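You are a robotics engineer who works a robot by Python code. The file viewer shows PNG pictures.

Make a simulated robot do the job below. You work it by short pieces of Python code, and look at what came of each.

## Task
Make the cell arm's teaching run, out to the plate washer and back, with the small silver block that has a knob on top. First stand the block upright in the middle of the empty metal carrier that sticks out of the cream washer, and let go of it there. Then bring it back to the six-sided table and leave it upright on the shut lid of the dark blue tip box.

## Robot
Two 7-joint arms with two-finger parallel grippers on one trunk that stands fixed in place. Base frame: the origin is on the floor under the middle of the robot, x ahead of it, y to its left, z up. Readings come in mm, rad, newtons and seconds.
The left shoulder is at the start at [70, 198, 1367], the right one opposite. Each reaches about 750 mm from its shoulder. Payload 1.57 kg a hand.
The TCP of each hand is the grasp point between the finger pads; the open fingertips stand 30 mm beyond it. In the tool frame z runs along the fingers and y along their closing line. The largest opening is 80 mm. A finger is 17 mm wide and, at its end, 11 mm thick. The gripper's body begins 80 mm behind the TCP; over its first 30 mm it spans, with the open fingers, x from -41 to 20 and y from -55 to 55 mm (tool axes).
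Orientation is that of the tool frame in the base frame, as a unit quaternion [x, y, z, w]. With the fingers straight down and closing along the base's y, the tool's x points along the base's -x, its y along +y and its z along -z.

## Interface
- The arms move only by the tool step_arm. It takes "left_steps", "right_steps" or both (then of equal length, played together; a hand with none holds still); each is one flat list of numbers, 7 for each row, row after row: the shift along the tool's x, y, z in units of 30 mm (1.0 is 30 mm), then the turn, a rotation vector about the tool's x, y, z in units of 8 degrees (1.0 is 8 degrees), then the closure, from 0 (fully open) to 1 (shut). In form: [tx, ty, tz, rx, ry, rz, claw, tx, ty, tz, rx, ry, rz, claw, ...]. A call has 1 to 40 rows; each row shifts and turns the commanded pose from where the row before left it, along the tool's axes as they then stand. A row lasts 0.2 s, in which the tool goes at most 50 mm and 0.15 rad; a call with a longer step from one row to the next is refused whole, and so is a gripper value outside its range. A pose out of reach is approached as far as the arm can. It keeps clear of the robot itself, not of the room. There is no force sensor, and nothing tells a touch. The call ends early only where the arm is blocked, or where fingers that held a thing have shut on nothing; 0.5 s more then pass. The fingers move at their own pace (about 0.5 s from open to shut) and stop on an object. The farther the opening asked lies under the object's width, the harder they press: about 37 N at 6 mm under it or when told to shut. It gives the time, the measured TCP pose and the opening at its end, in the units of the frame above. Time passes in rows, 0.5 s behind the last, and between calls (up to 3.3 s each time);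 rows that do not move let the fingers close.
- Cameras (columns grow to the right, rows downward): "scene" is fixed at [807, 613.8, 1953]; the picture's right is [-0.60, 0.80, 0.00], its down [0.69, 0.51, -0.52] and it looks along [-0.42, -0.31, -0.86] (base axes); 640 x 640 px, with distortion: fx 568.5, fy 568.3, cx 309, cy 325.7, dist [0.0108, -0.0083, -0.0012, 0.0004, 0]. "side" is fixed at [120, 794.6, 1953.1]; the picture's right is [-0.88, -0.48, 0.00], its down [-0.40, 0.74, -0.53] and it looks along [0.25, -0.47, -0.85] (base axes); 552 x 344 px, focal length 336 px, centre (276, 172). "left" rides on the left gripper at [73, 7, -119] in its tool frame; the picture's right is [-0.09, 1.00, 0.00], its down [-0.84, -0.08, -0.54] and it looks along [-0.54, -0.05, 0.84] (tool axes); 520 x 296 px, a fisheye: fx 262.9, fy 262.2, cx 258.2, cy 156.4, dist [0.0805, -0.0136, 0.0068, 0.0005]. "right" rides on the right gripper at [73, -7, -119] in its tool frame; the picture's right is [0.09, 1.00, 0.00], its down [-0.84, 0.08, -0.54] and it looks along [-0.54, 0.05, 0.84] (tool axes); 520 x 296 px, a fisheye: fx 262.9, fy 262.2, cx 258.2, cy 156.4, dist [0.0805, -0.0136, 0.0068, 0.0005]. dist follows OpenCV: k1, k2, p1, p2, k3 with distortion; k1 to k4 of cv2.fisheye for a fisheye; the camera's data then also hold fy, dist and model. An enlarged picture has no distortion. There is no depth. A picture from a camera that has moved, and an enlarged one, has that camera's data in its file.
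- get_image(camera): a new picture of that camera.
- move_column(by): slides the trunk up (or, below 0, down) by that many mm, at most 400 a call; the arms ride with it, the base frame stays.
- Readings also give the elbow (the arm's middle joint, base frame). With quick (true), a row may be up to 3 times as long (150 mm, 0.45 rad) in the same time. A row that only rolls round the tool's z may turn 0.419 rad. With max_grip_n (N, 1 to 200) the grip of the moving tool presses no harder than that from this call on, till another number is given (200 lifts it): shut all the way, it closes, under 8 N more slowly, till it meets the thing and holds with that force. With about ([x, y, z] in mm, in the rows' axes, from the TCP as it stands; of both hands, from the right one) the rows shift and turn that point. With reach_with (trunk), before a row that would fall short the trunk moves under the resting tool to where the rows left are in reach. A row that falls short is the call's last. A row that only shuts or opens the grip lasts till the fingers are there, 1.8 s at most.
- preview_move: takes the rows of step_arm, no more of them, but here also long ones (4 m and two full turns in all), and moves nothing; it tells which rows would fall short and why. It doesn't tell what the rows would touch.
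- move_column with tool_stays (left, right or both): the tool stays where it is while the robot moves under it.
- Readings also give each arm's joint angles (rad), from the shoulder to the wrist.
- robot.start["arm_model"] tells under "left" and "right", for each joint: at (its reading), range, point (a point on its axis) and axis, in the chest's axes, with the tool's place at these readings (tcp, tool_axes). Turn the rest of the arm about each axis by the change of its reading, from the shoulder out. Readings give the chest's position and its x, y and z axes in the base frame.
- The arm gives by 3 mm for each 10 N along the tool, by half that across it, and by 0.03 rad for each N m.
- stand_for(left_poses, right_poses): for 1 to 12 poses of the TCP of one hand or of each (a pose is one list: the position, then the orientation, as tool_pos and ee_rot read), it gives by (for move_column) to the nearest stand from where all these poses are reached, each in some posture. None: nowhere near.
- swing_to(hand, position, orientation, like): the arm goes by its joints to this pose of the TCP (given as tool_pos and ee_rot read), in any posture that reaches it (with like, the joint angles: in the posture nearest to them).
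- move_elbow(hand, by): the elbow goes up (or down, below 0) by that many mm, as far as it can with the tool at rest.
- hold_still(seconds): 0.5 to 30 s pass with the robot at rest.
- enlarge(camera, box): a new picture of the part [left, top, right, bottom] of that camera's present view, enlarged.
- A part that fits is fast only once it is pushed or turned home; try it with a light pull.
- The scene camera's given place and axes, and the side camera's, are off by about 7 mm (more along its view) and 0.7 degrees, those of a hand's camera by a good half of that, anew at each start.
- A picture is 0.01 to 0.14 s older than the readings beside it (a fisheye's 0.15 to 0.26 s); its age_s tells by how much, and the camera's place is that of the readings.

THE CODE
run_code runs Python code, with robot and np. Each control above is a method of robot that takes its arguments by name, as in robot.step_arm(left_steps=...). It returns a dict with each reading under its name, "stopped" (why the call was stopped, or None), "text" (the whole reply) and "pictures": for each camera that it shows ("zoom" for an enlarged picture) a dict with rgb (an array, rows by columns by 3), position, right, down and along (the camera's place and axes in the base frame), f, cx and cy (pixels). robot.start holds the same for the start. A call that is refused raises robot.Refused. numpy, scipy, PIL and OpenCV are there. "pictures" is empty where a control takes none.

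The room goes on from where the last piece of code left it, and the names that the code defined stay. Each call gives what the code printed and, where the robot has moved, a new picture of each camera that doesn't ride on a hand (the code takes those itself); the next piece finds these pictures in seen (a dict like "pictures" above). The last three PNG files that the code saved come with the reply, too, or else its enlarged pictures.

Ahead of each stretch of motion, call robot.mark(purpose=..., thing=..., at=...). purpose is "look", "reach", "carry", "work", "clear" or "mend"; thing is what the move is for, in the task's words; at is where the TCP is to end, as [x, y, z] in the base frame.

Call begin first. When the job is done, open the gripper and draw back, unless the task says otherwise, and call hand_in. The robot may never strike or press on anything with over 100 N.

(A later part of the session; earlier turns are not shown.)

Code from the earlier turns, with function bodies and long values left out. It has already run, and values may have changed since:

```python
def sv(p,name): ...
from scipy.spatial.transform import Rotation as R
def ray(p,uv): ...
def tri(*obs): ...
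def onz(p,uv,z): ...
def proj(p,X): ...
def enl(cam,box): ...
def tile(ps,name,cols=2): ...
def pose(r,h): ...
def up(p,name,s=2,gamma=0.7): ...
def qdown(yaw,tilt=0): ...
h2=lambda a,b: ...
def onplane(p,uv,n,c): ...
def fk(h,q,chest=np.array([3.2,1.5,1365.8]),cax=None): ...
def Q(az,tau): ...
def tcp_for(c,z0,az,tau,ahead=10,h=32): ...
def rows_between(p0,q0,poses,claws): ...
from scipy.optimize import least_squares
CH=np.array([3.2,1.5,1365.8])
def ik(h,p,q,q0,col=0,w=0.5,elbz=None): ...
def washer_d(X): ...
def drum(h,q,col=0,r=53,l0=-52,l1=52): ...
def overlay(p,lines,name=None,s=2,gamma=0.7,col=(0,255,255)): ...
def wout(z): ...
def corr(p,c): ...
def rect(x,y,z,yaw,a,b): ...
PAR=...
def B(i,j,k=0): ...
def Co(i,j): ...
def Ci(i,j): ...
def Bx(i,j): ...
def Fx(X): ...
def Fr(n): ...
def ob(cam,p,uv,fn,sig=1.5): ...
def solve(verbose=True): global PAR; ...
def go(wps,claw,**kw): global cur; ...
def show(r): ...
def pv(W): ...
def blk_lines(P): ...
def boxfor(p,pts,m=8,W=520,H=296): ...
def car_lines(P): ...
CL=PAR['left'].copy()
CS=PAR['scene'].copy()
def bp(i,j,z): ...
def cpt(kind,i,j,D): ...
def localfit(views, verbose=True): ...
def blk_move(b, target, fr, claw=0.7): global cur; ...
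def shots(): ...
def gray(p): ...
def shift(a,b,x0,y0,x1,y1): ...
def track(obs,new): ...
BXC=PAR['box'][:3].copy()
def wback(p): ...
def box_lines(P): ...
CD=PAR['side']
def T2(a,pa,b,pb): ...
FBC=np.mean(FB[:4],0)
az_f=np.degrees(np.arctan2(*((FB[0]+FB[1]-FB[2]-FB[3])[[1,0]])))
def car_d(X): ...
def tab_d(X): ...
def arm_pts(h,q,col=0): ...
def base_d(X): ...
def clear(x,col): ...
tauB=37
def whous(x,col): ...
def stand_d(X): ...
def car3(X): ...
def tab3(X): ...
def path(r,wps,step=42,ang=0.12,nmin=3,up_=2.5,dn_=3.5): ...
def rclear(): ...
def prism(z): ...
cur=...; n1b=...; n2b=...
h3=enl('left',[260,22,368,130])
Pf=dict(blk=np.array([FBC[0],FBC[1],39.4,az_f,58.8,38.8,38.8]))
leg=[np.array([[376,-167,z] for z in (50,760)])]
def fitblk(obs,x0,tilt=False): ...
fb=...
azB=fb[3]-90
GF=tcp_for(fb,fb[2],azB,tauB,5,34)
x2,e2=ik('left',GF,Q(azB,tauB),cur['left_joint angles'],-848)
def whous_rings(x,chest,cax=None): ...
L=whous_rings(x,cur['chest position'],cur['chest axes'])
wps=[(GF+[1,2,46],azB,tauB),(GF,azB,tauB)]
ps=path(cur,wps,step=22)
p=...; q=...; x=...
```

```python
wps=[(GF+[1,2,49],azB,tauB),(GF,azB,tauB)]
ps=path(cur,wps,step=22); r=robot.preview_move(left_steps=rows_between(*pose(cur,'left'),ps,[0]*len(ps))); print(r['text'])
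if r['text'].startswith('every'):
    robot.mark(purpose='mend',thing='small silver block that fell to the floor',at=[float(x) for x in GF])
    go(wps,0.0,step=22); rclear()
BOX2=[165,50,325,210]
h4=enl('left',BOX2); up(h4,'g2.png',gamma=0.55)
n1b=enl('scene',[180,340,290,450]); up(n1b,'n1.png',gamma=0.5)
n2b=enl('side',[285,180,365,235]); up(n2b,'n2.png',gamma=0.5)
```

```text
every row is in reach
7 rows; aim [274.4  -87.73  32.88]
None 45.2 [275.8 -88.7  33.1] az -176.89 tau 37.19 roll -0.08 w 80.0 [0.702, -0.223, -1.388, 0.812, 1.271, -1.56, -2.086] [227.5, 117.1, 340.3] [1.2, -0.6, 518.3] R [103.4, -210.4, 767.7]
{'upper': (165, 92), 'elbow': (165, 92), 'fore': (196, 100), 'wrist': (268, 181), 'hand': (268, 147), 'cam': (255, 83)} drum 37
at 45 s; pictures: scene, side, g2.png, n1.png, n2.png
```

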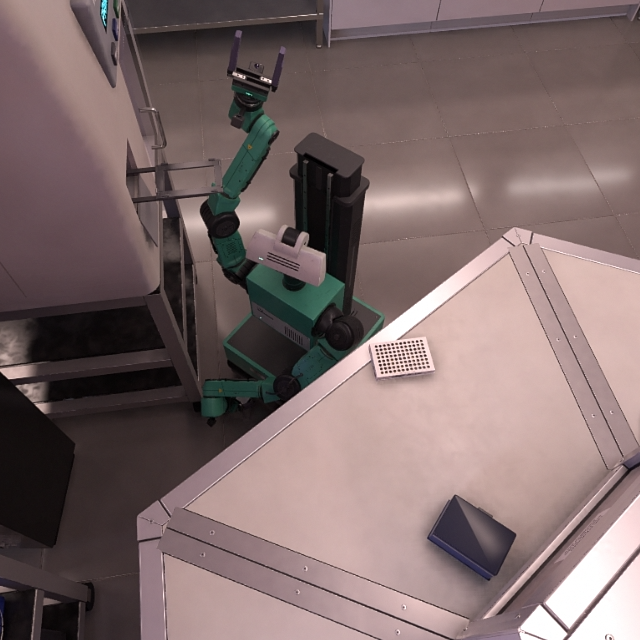

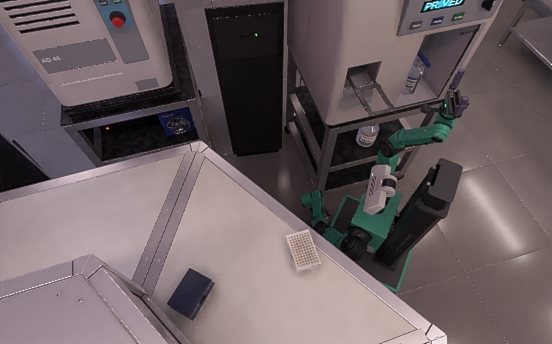

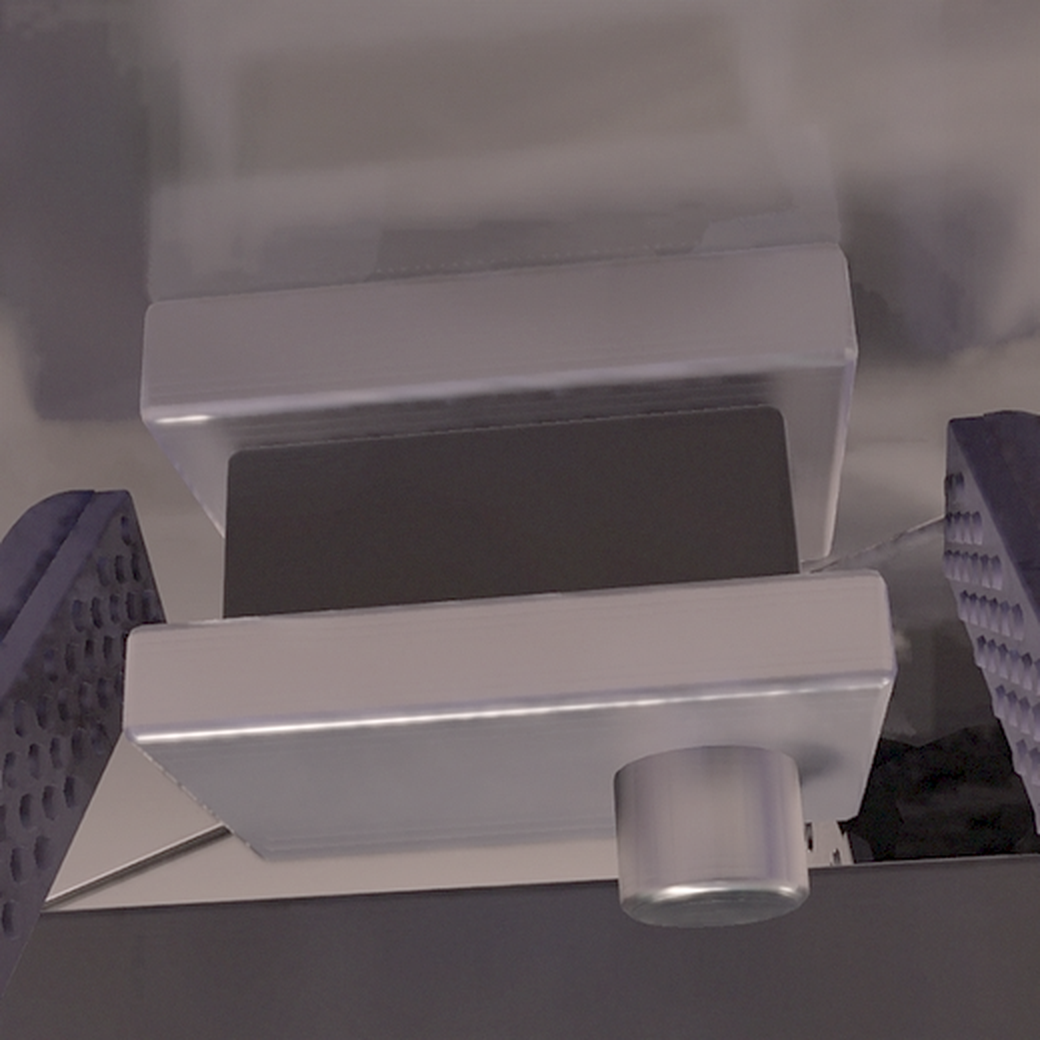

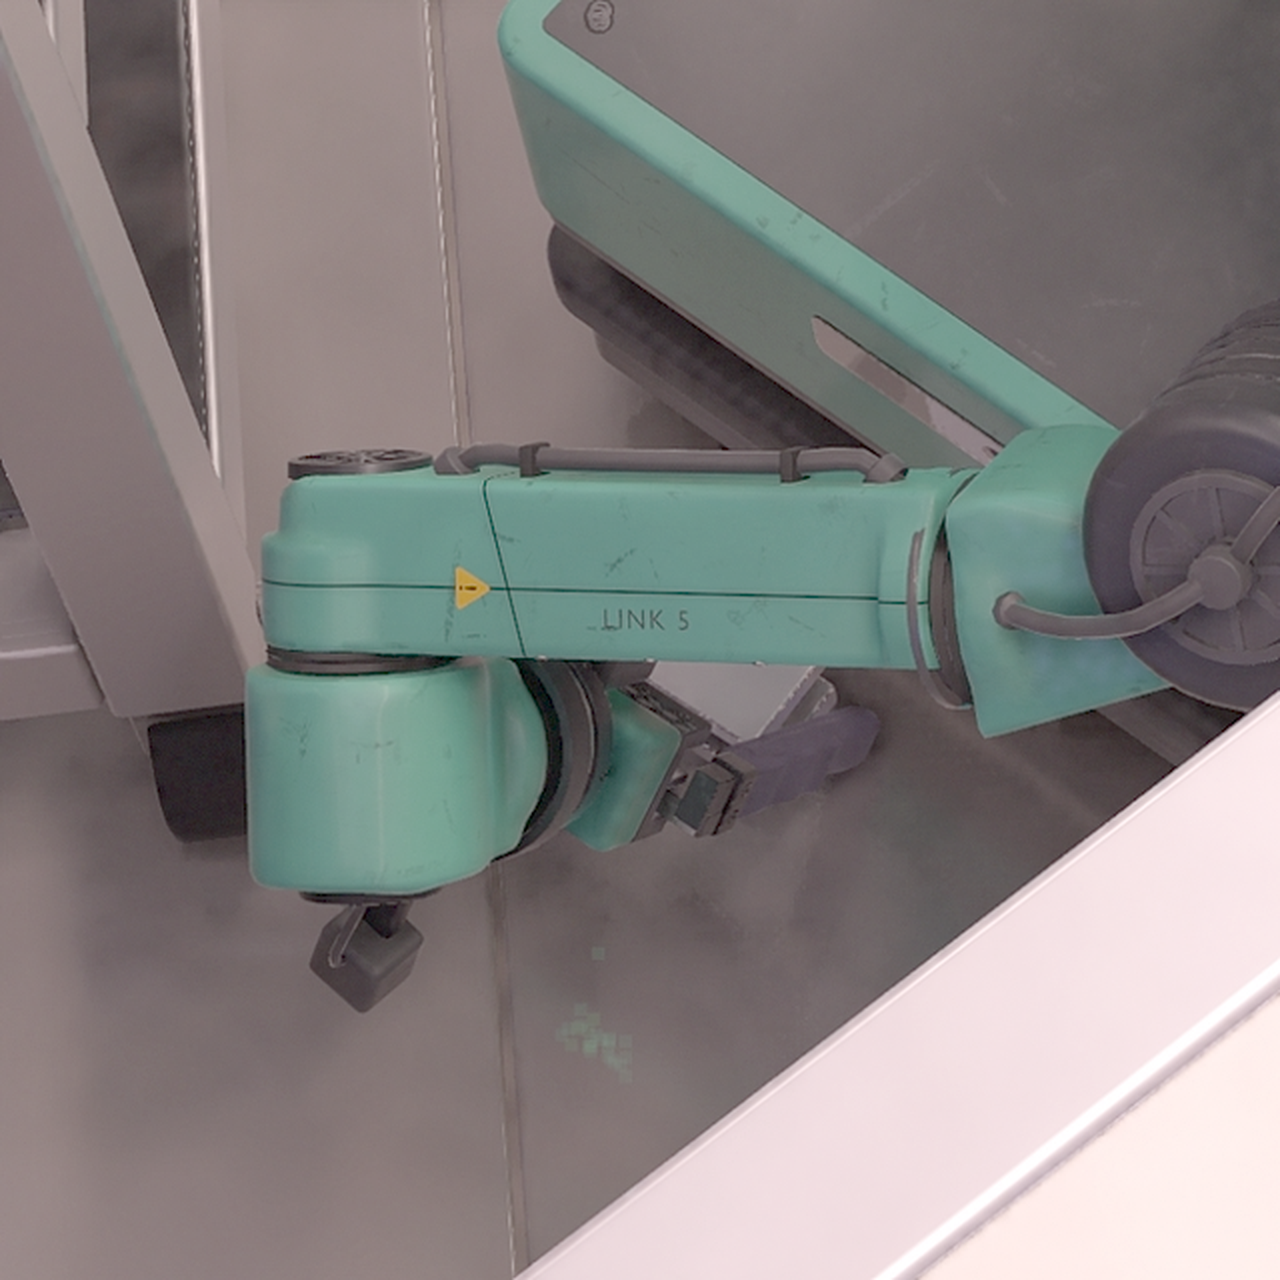

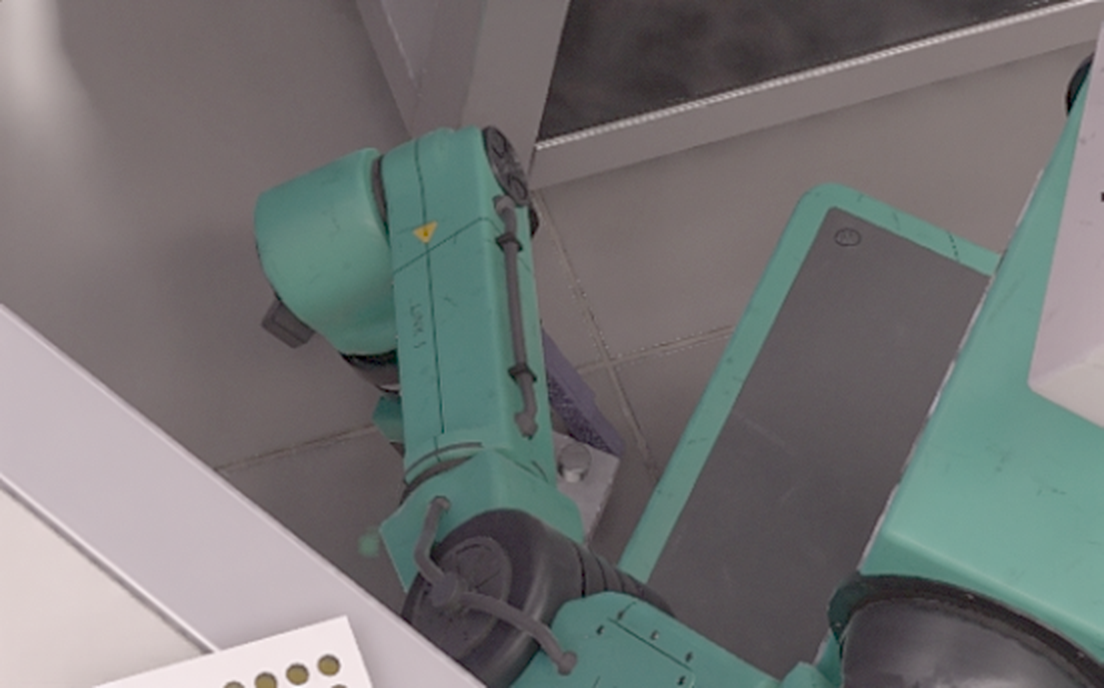

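```python
ob4=[(h4,(892,674),bp(1,1,39.4)),(h4,(130,738),bp(-1,1,39.4)),(h4,(266,858),bp(-1,-1,39.4)),(h4,(857,816),bp(1,-1,39.4)),(h4,(839,245),bp(1,1,.6)),(h4,(151,305),bp(-1,1,.6)),(h4,(852,355),bp(1,1,11.4)),(h4,(148,419),bp(-1,1,11.4))]
fb2=fitblk(ob4,fb[:4],tilt=True)
p,q=pose(cur,'left'); tgt=tcp_for(fb2,fb2[2],fb2[3]-90,tauB,5,33); print(tgt-p)
d=q.inv().apply(tgt-p)/30
if np.linalg.norm(tgt-p)<5:
    robot.mark(purpose='mend',thing='small silver block that fell to the floor',at=[float(x) for x in tgt])
    cur=robot.step_arm(left_steps=[*map(float,d),0,0,0,0.12, 0,0,0,0,0,0,0.24, 0,0,0,0,0,0,1.0]); show(cur)
    h5=enl('left',BOX2); up(h5,'g2.png',gamma=0.55); grip2=cur
```

```text
[269.61 -87.63  -0.08 -86.98   0.35  -0.15] 2.722078071057126
[-1.2   1.33 -0.18]
None 47.1 [273.6 -85.   30.8] az -176.92 tau 37.23 roll -0.19 w 59.6 [0.696, -0.209, -1.386, 0.833, 1.267, -1.56, -2.08] [227.6, 121.7, 336.4] [1.3, -0.6, 518.2] R [103.4, -210.4, 767.7]
at 47 s; pictures: scene, side, g2.png
```

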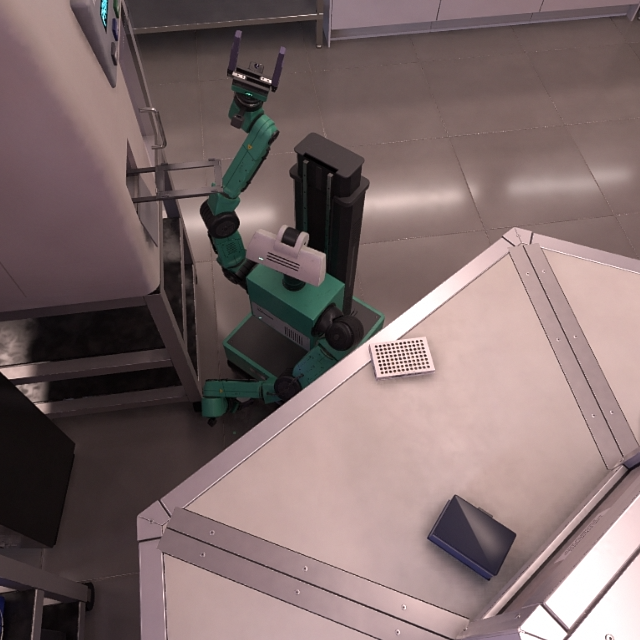

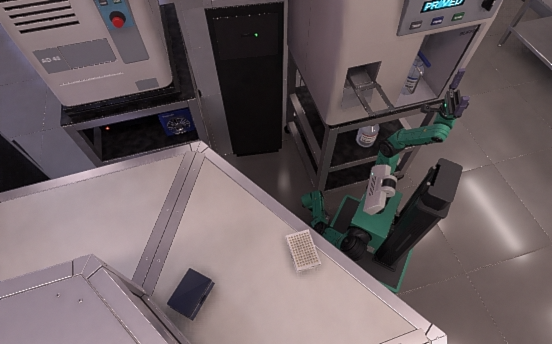

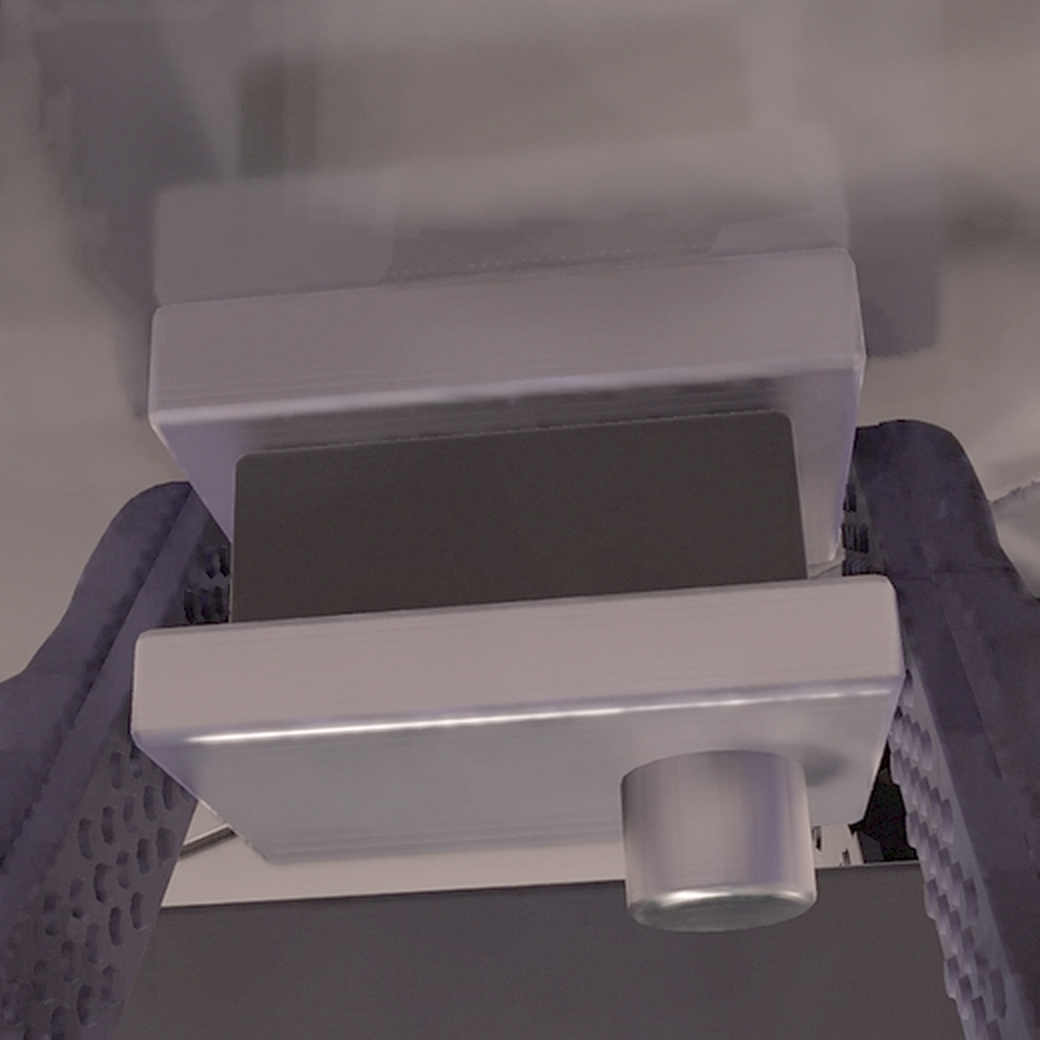

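```python
p,q=pose(cur,'left'); azB=-176.95; tauB=37.2
robot.mark(purpose='mend',thing='small silver block, up from the floor',at=[310,-25,820])
go([(p+[0,2,30],azB,tauB),(np.array([310,-25,100.]),-172,tauB)],1.0,step=24,up_=3.5); rclear()
h6=enl('left',BOX2); print('slip',shift(h5,h6,110,195,420,330))
x=np.array(cur['left_joint angles']); print(clear(x,-848),stand_d(np.vstack(whous_rings(x,CH+[0,0,-848]))).min())
ok=lambda:cur['stopped'] is None and cur['left_grip_width']>58
if ok() and clear(x,-848)[2]>35:
    cur=robot.move_column(by=390); show(cur)
    if ok(): cur=robot.move_column(by=340); show(cur)
h6=enl('left',BOX2); print('slip',shift(h5,h6,110,195,420,330)); up(h6,'g2.png',gamma=0.55)
```

```text
8 rows; aim [310. -25. 100.]
None 49.2 [311.2 -28.3 102.2] az -172.16 tau 36.94 roll -0.08 w 59.6 [0.721, 0.138, -1.22, 1.351, 1.323, -1.756, -1.885] [243.8, 206.9, 332.2] [1.3, -0.4, 518.2] R [99.1, -211.3, 766.9]
{'upper': (165, 92), 'elbow': (165, 92), 'fore': (196, 100), 'wrist': (268, 181), 'hand': (268, 147), 'cam': (255, 83)} drum 37
slip (array([ 0.46, -1.03], dtype=float32), 0.979)
(33, 103, 66, 120, np.float64(0.25)) 90.52177180189896
None 54.5 [311.7 -28.2 491.7] az -172.17 tau 36.79 roll -0.07 w 59.6 [0.731, 0.145, -1.236, 1.356, 1.339, -1.744, -1.881] [244.9, 209.2, 724.7] [0.4, -0.3, 906.6] R [102.5, -211.3, 1157.4]
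None 59.3 [311.4 -26.9 830.4] az -172.13 tau 37.05 roll 0.02 w 59.6 [0.733, 0.147, -1.237, 1.358, 1.34, -1.744, -1.88] [244.6, 209.1, 1065.3] [2.1, -1.5, 1245.7] R [101.0, -210.7, 1499.4]
slip (array([-1.44,  2.05], dtype=float32), 0.703)
at 59 s; pictures: scene, side, g2.png
```

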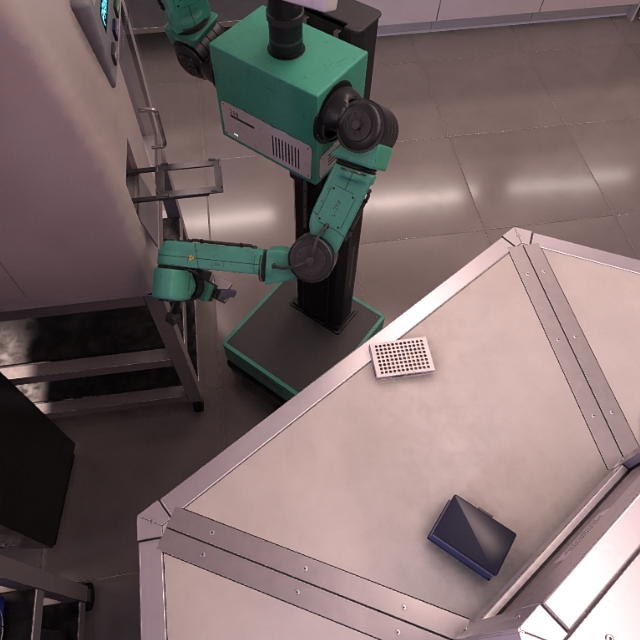

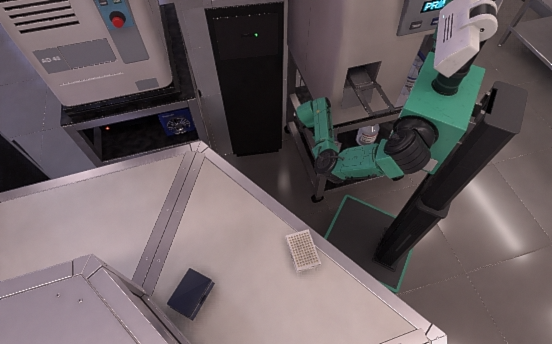

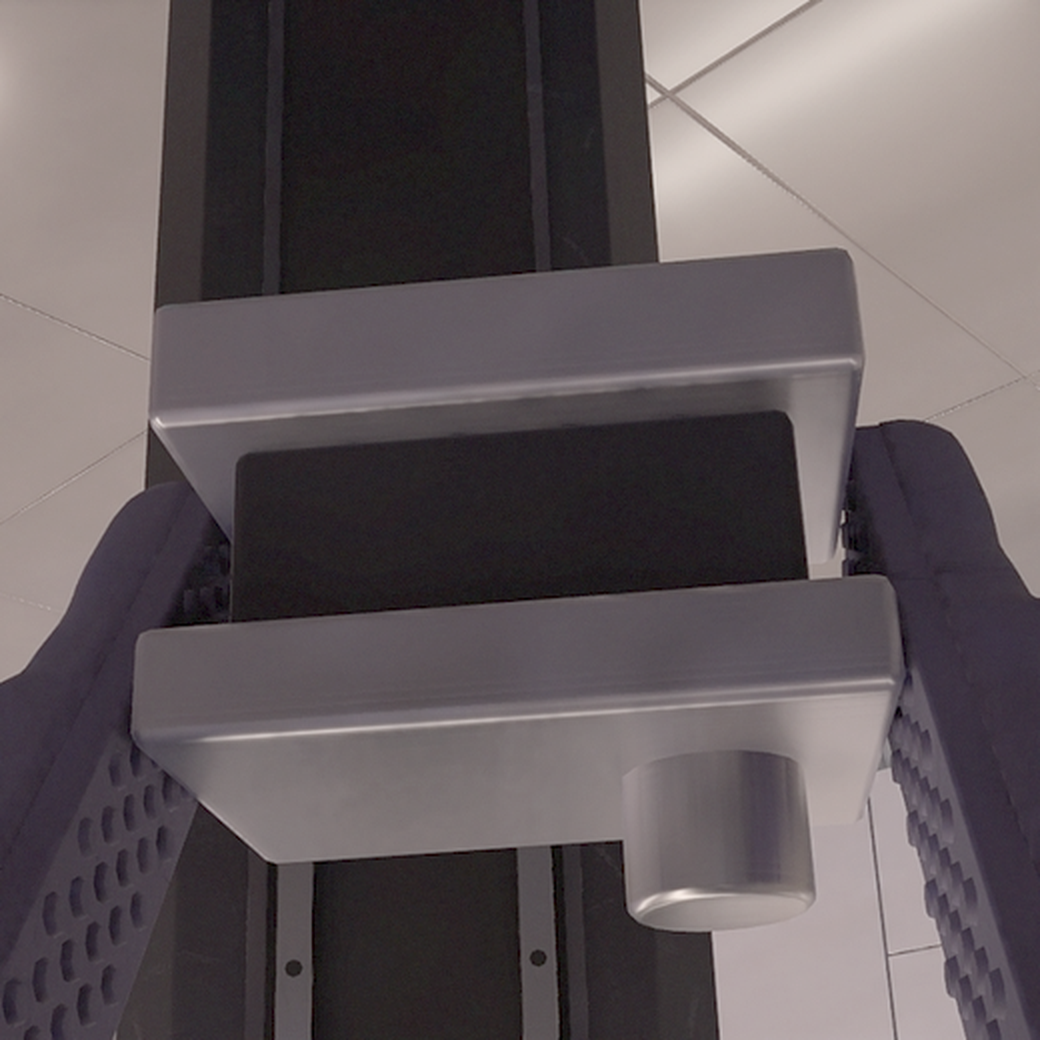

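```python
azx=54; PB=tcp_for(BXC,BXC[2],azx,tauB,6,33); HB=PB+[0,0,115]
wps=[(np.array([385,20,900.]),-105,tauB),(np.array([470,200,975.]),-40,tauB),(np.array([505,450,1030.]),15,tauB),(HB,azx,tauB)]
kw=dict(ang=0.125,step=38,up_=4,dn_=4)
ps=path(cur,wps,**kw); x=np.array(cur['left_joint angles'])
for p,q in ps[::3]:
    x,e=ik('left',p,q,x,-120); A_=np.vstack(list(arm_pts('left',x,-120).values()))
    print(p,x,round(e,1),round(washer_d(A_).min()),round(car3(A_).min()),round(tab3(A_).min()))
print(len(ps))
if len(ps)<=40: print(robot.preview_move(left_steps=rows_between(*pose(cur,'left'),ps,[1]*len(ps)))['text'])
```

```text
[313.15 -26.85 832.12] [ 0.73  0.15 -1.23  1.35  1.35 -1.73 -1.87] 0.0 146 140 225
[329.34 -22.73 847.89] [ 0.72  0.28 -1.16  1.49  1.4  -1.64 -1.64] 0.0 158 172 210
[352.19  -8.67 869.6 ] [ 0.67  0.46 -1.07  1.69  1.42 -1.49 -1.35] 0.0 158 200 198
[376.36  11.97 892.07] [ 0.59  0.63 -0.98  1.88  1.39 -1.33 -1.03] 0.0 171 211 162
[403.15  42.52 915.62] [ 0.5   0.78 -0.87  2.04  1.28 -1.19 -0.7 ] 0.0 200 230 142
[433.82  98.37 940.59] [ 0.37  0.94 -0.71  2.15  1.18 -1.08 -0.39] 0.0 262 271 129
[461.24 168.85 965.18] [ 0.22  1.09 -0.52  2.22  1.08 -1.   -0.06] 0.0 341 306 134
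[480.39 245.52 988.08] [ 0.03  1.22 -0.3   2.23  0.96 -0.96  0.28] 0.0 426 340 95
[ 496.63  337.89 1010.21] [-0.14  1.23 -0.03  2.15  0.89 -1.03  0.51] 0.0 481 340 106
[ 504.98  445.16 1029.33] [-0.16  1.31  0.06  1.96  0.89 -1.06  0.71] 0.0 481 340 125
[ 496.48  555.93 1042.97] [-0.07  1.47 -0.05  1.69  0.98 -0.99  0.86] 0.0 481 340 139
[ 473.76  665.17 1052.61] [-0.6   1.82  0.18  1.32  1.35 -0.73  0.94] 0.0 481 340 149
[ 458.81  719.07 1055.68] [-0.91  1.93  0.34  1.01  1.63 -0.68  0.8 ] 0.0 481 340 152
37
every row is in reach
at 59 s; pictures: scene, side
```

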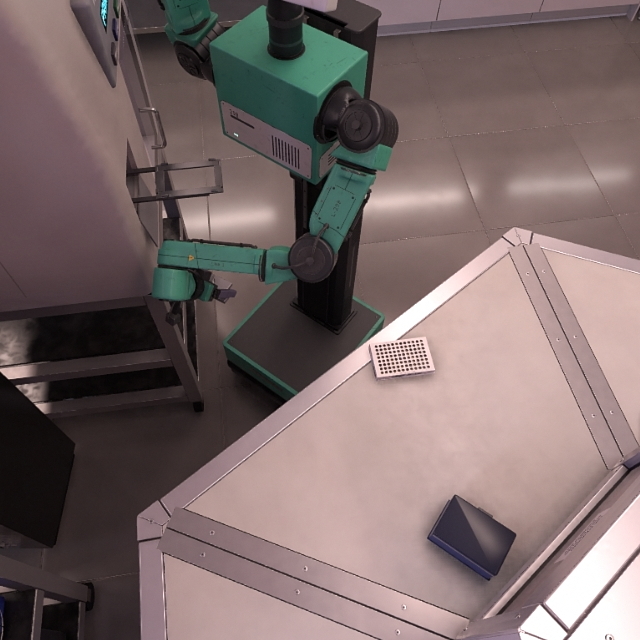

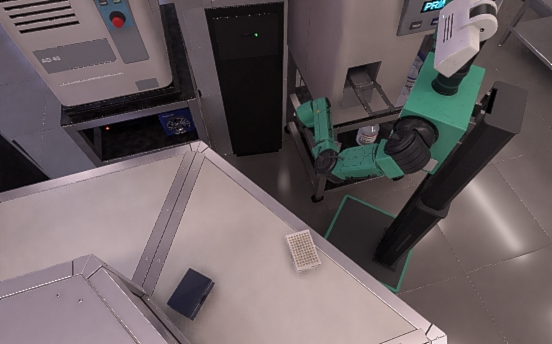

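```python
robot.mark(purpose='carry',thing='small silver block to the lid of the dark blue tip box',at=[float(x) for x in PB])
go(wps,1.0,**kw); rclear()
p,q=pose(cur,'left')
if ok() and np.linalg.norm(p-HB)<6:
    cur=robot.move_column(by=-95); show(cur)
m1=robot.get_image(camera='left')['pictures']['left']
print(proj(corr(m1,CL),box_lines(PAR)[0]))
m2=enl('left',[110,0,390,200]); overlay(corr(m2,CL),box_lines(PAR),'g2.png',s=3)
s12=enl('scene',[418,483,526,591]); overlay(corr(s12,CS),box_lines(PAR),'s5.png');
```

```text
37 rows; aim [ 458.81  719.07 1055.68]
None 68.0 [ 454.7  720.1 1056.8] az 54.35 tau 37.19 roll -0.08 w 59.6 [0.695, 1.117, -0.241, 0.944, 0.679, -1.169, 0.522] [163.6, 418.0, 1174.9] [2.0, 3.8, 1246.1] R [101.0, -210.7, 1499.4]
{'upper': (165, 93), 'elbow': (165, 93), 'fore': (196, 101), 'wrist': (267, 182), 'hand': (267, 148), 'cam': (254, 85)} drum 38
None 69.7 [455.6 720.5 962.5] az 54.43 tau 37.03 roll -0.16 w 59.6 [0.696, 1.121, -0.251, 0.944, 0.688, -1.166, 0.525] [162.2, 418.6, 1082.1] [1.8, 1.7, 1153.6] R [102.3, -210.8, 1399.7]
[[254.7  128.4 ]
 [122.76  72.71]
 [204.91 -19.05]
 [339.1   91.57]
 [254.7  128.4 ]]
at 70 s; pictures: scene, side, g2.png, s5.png
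```

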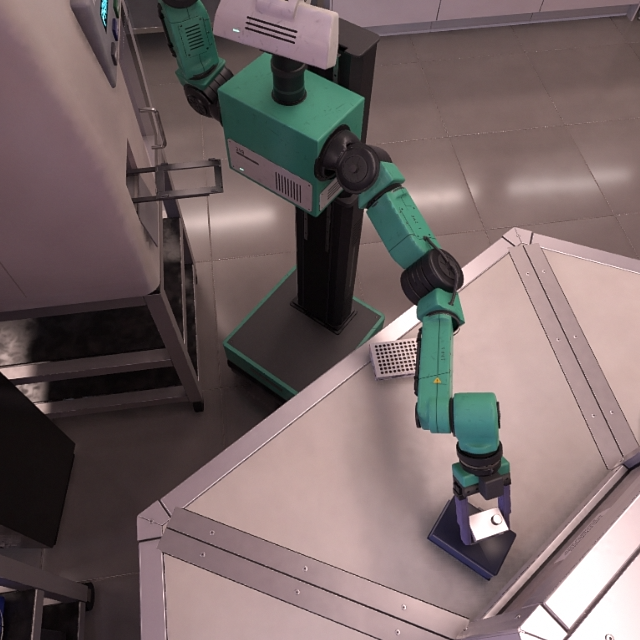

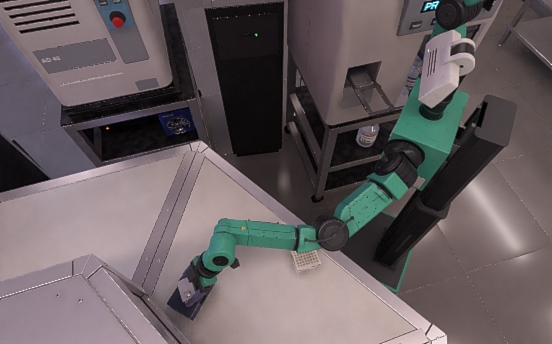

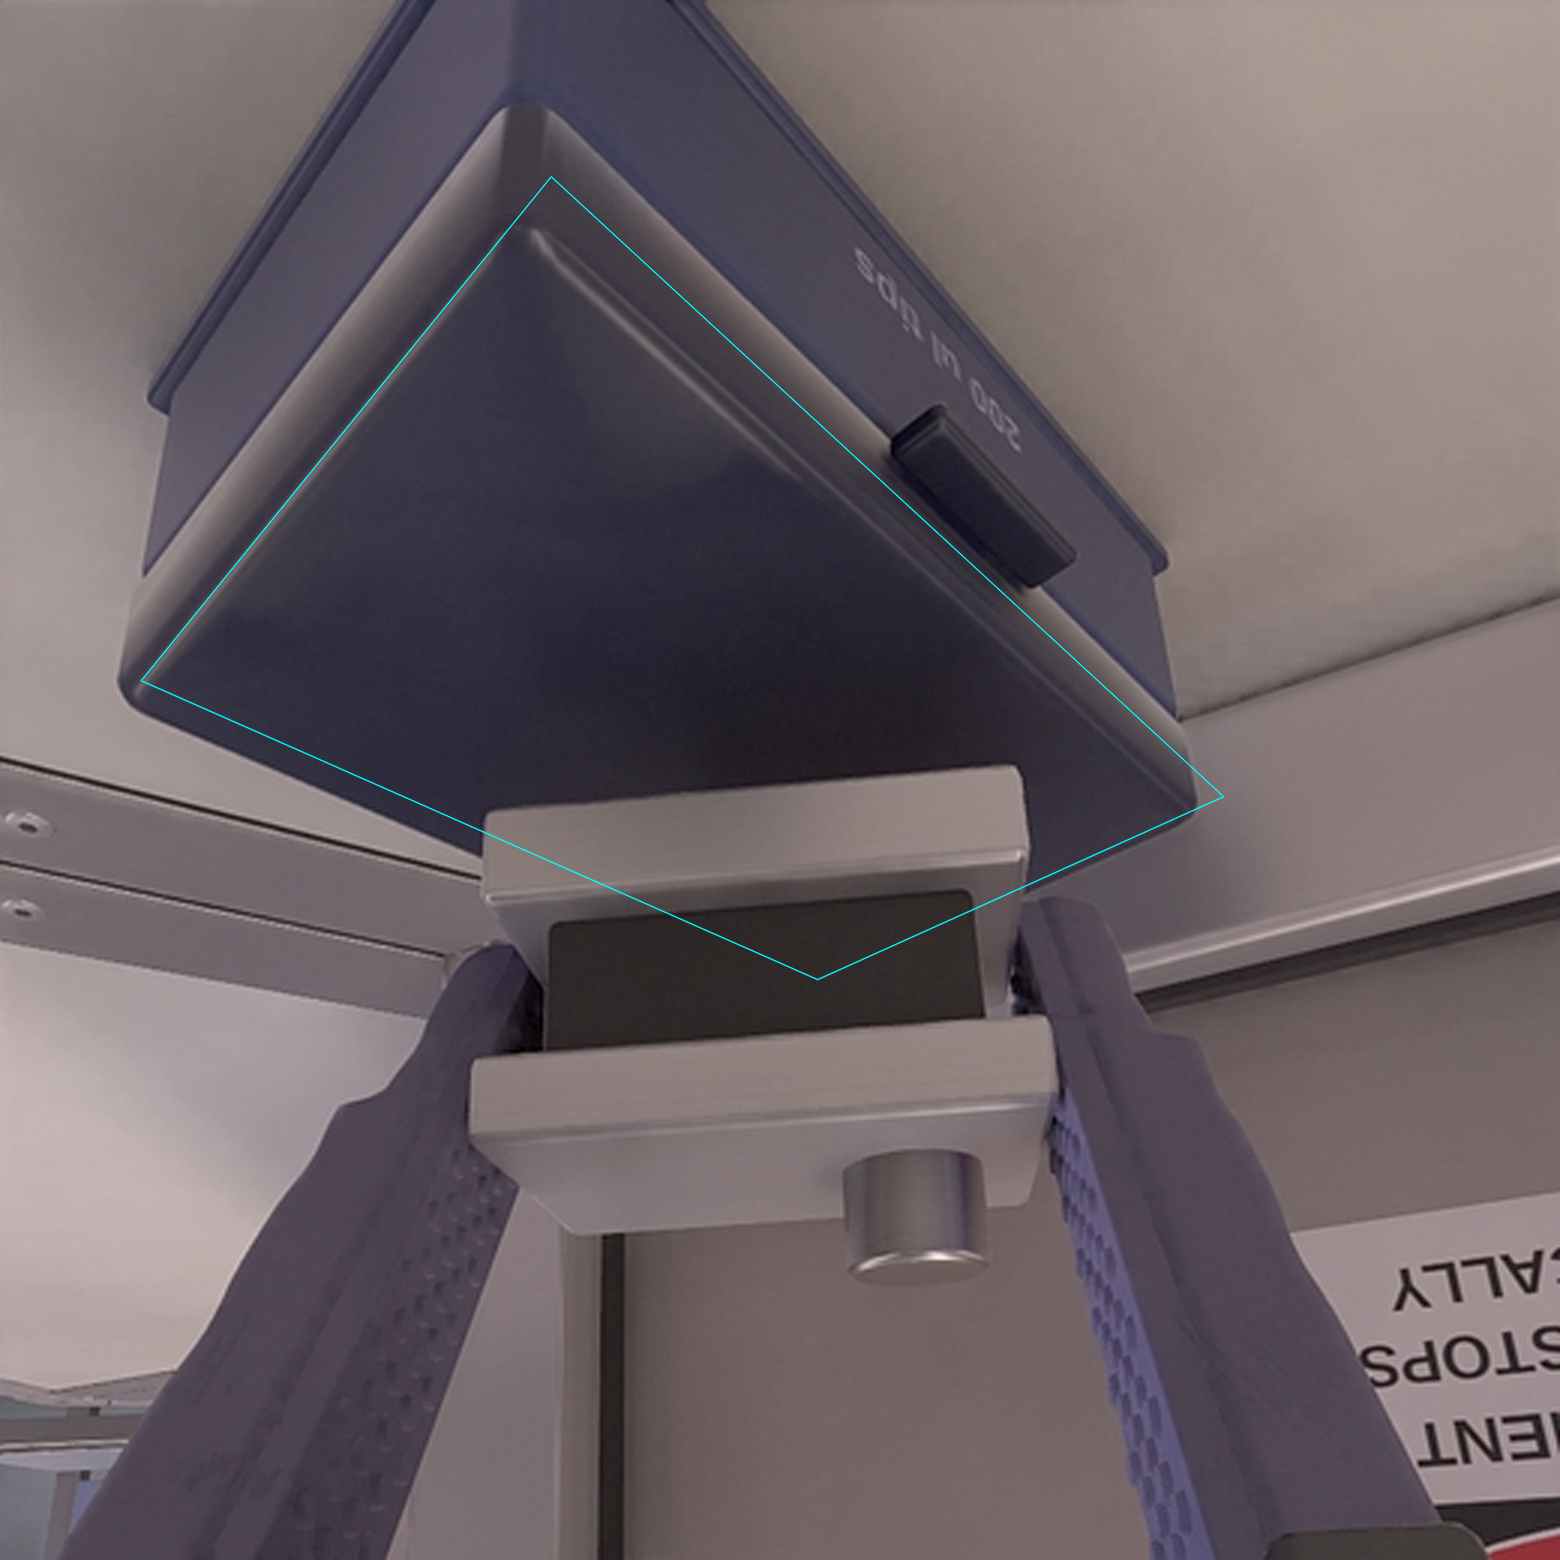

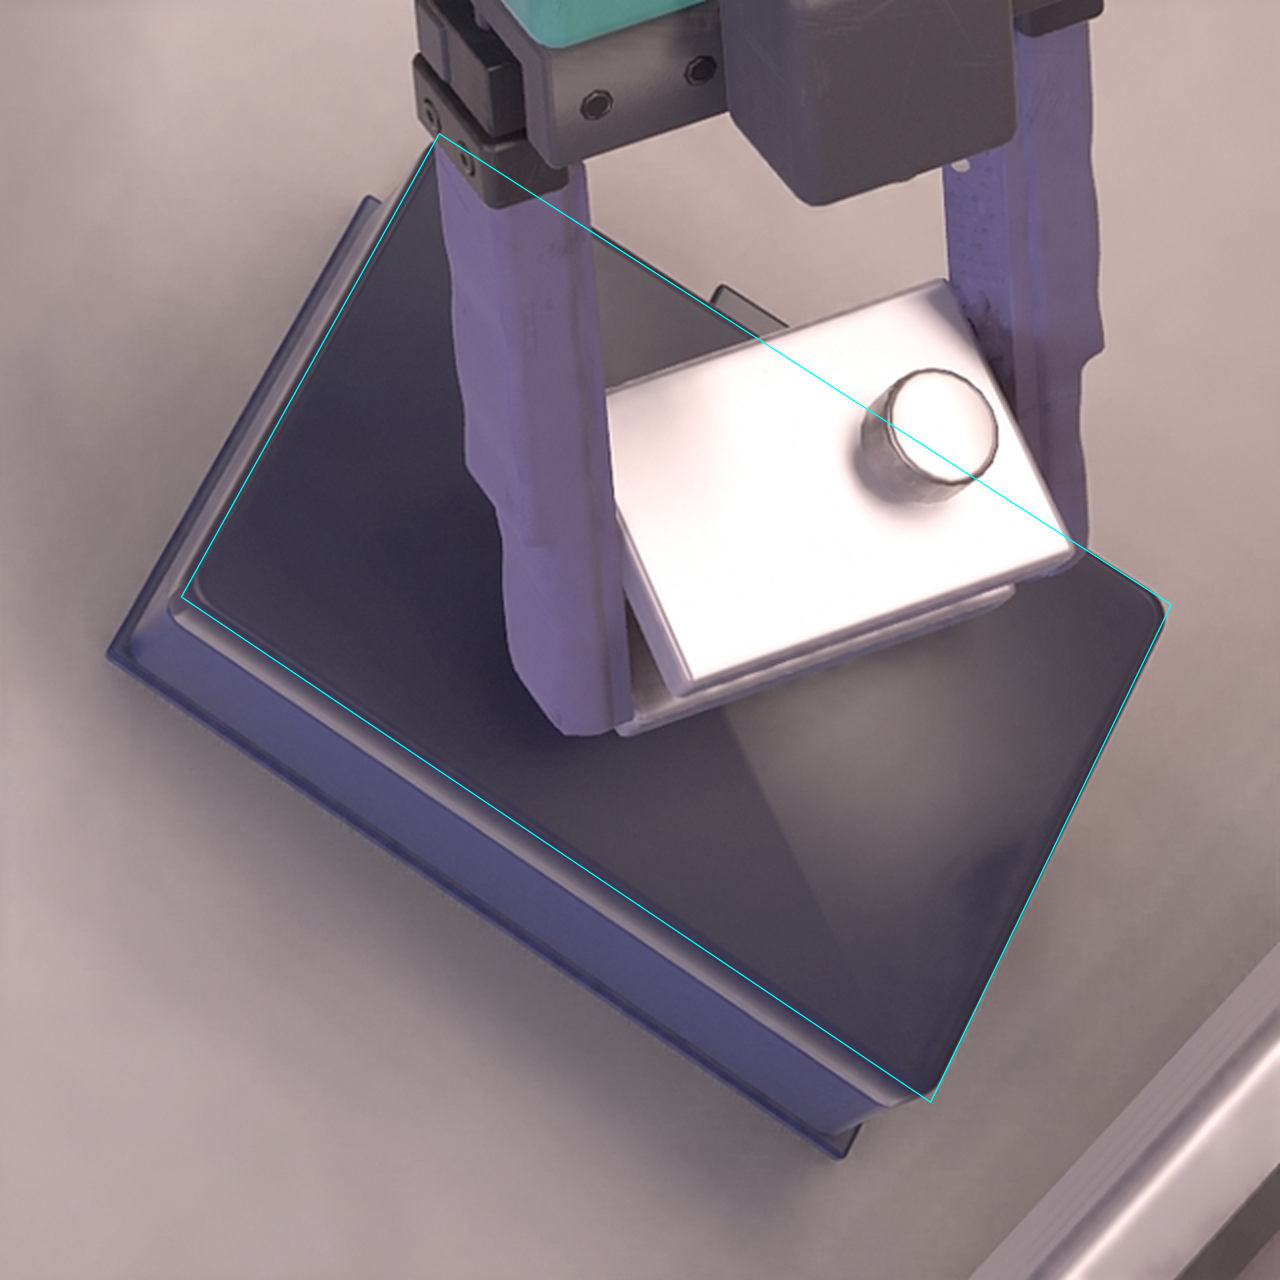

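```python
h7=enl('left',BOX2)
ob5=[(h7,(899,680),bp(1,1,39.4)),(h7,(137,742),bp(-1,1,39.4)),(h7,(272,862),bp(-1,-1,39.4)),(h7,(861,818),bp(1,-1,39.4)),(h7,(846,250),bp(1,1,.6)),(h7,(159,308),bp(-1,1,.6)),(h7,(858,361),bp(1,1,11.4)),(h7,(155,421),bp(-1,1,11.4))]
b7=fitblk(ob5,[460,725,930,144],tilt=True); qb=R.from_euler('ZYX',b7[3:],degrees=True)
def f(t):
    p=corr(s12,CS); p['position']=p['position']+t
    return np.concatenate([2*proj(p,b7[:3]+qb.apply(l))[0]-uv for uv,l in (((943,283),bp(1,1,39.4)),((1073,549),bp(1,-1,39.4)),((692,683),bp(-1,-1,39.4)))]+[t*0.3])
s=least_squares(f,np.zeros(3)); print(s.x,s.fun); sp=corr(s12,CS); sp['position']=sp['position']+s.x
Lc=[tri((sp,h2(*a)),(corr(m2,CL),(b[0]/3,b[1]/3))) for a,b in (((447,145),(527,232)),((195,592),(137,694)),((1160,611),(1191,808)))]
for l in Lc: print(l)
lid=(Lc[1][0]+Lc[2][0])/2; print('lid',lid,'delta',lid-b7[:3])
```

```text
[458.05 724.13 929.68 144.18   0.26   0.03] 3.0455216629723054
[ 4.26 -1.96  6.28] [ 1.64 -2.04 -0.46  2.57 -1.19 -0.58  1.28 -0.59  1.89]
(array([426.99, 662.7 , 910.05]), [0.2, 0.2])
(array([506.62, 665.29, 909.06]), [0.3, 0.3])
(array([423.3 , 780.41, 908.74]), [0.1, 0.1])
lid [464.96 722.85 908.9 ] delta [  6.91  -1.28 -20.78]
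at 70 s; pictures: 212_zoom.png
```

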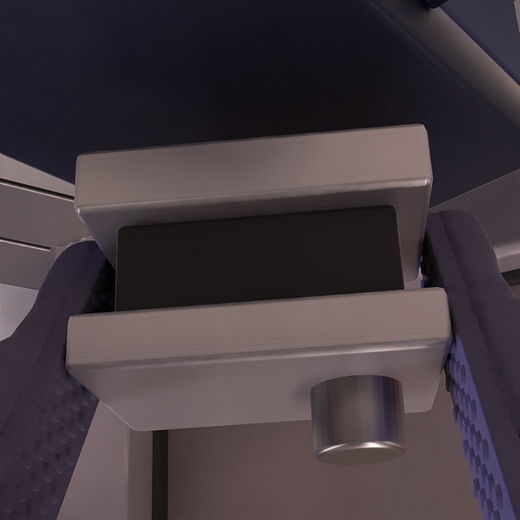

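```python
p,q=pose(cur,'left')
ps=[(p+np.array(d),q) for d in ([3,-0.6,-5],[6,-1.1,-11.5],[6.9,-1.3,-16.5],[6.9,-1.3,-19.3],[6.9,-1.3,-20.8])]
rows=rows_between(p,q,ps,[1.0]*5); r=robot.preview_move(left_steps=rows); print(r['text'])
if r['text'].startswith('every'):
    robot.mark(purpose='carry',thing='small silver block to the lid of the dark blue tip box',at=[float(x) for x in ps[-1][0]])
    cur=robot.step_arm(left_steps=rows); print(ps[-1][0]); show(cur)
m3=enl('left',[100,0,380,200]); up(m3,'g2.png',s=3,gamma=0.55)
s13=enl('scene',[418,483,526,591]); up(s13,'s5.png')
```

```text
every row is in reach
[462.5 719.2 941.7]
None 71.1 [462.9 719.9 942.6] az 54.30 tau 37.24 roll -0.23 w 59.6 [0.728, 1.079, -0.288, 0.874, 0.665, -1.11, 0.52] [173.0, 414.4, 1075.1] [0.8, 1.0, 1151.4] R [103.9, -209.1, 1399.6]
at 71 s; pictures: scene, side, g2.png, s5.png
```

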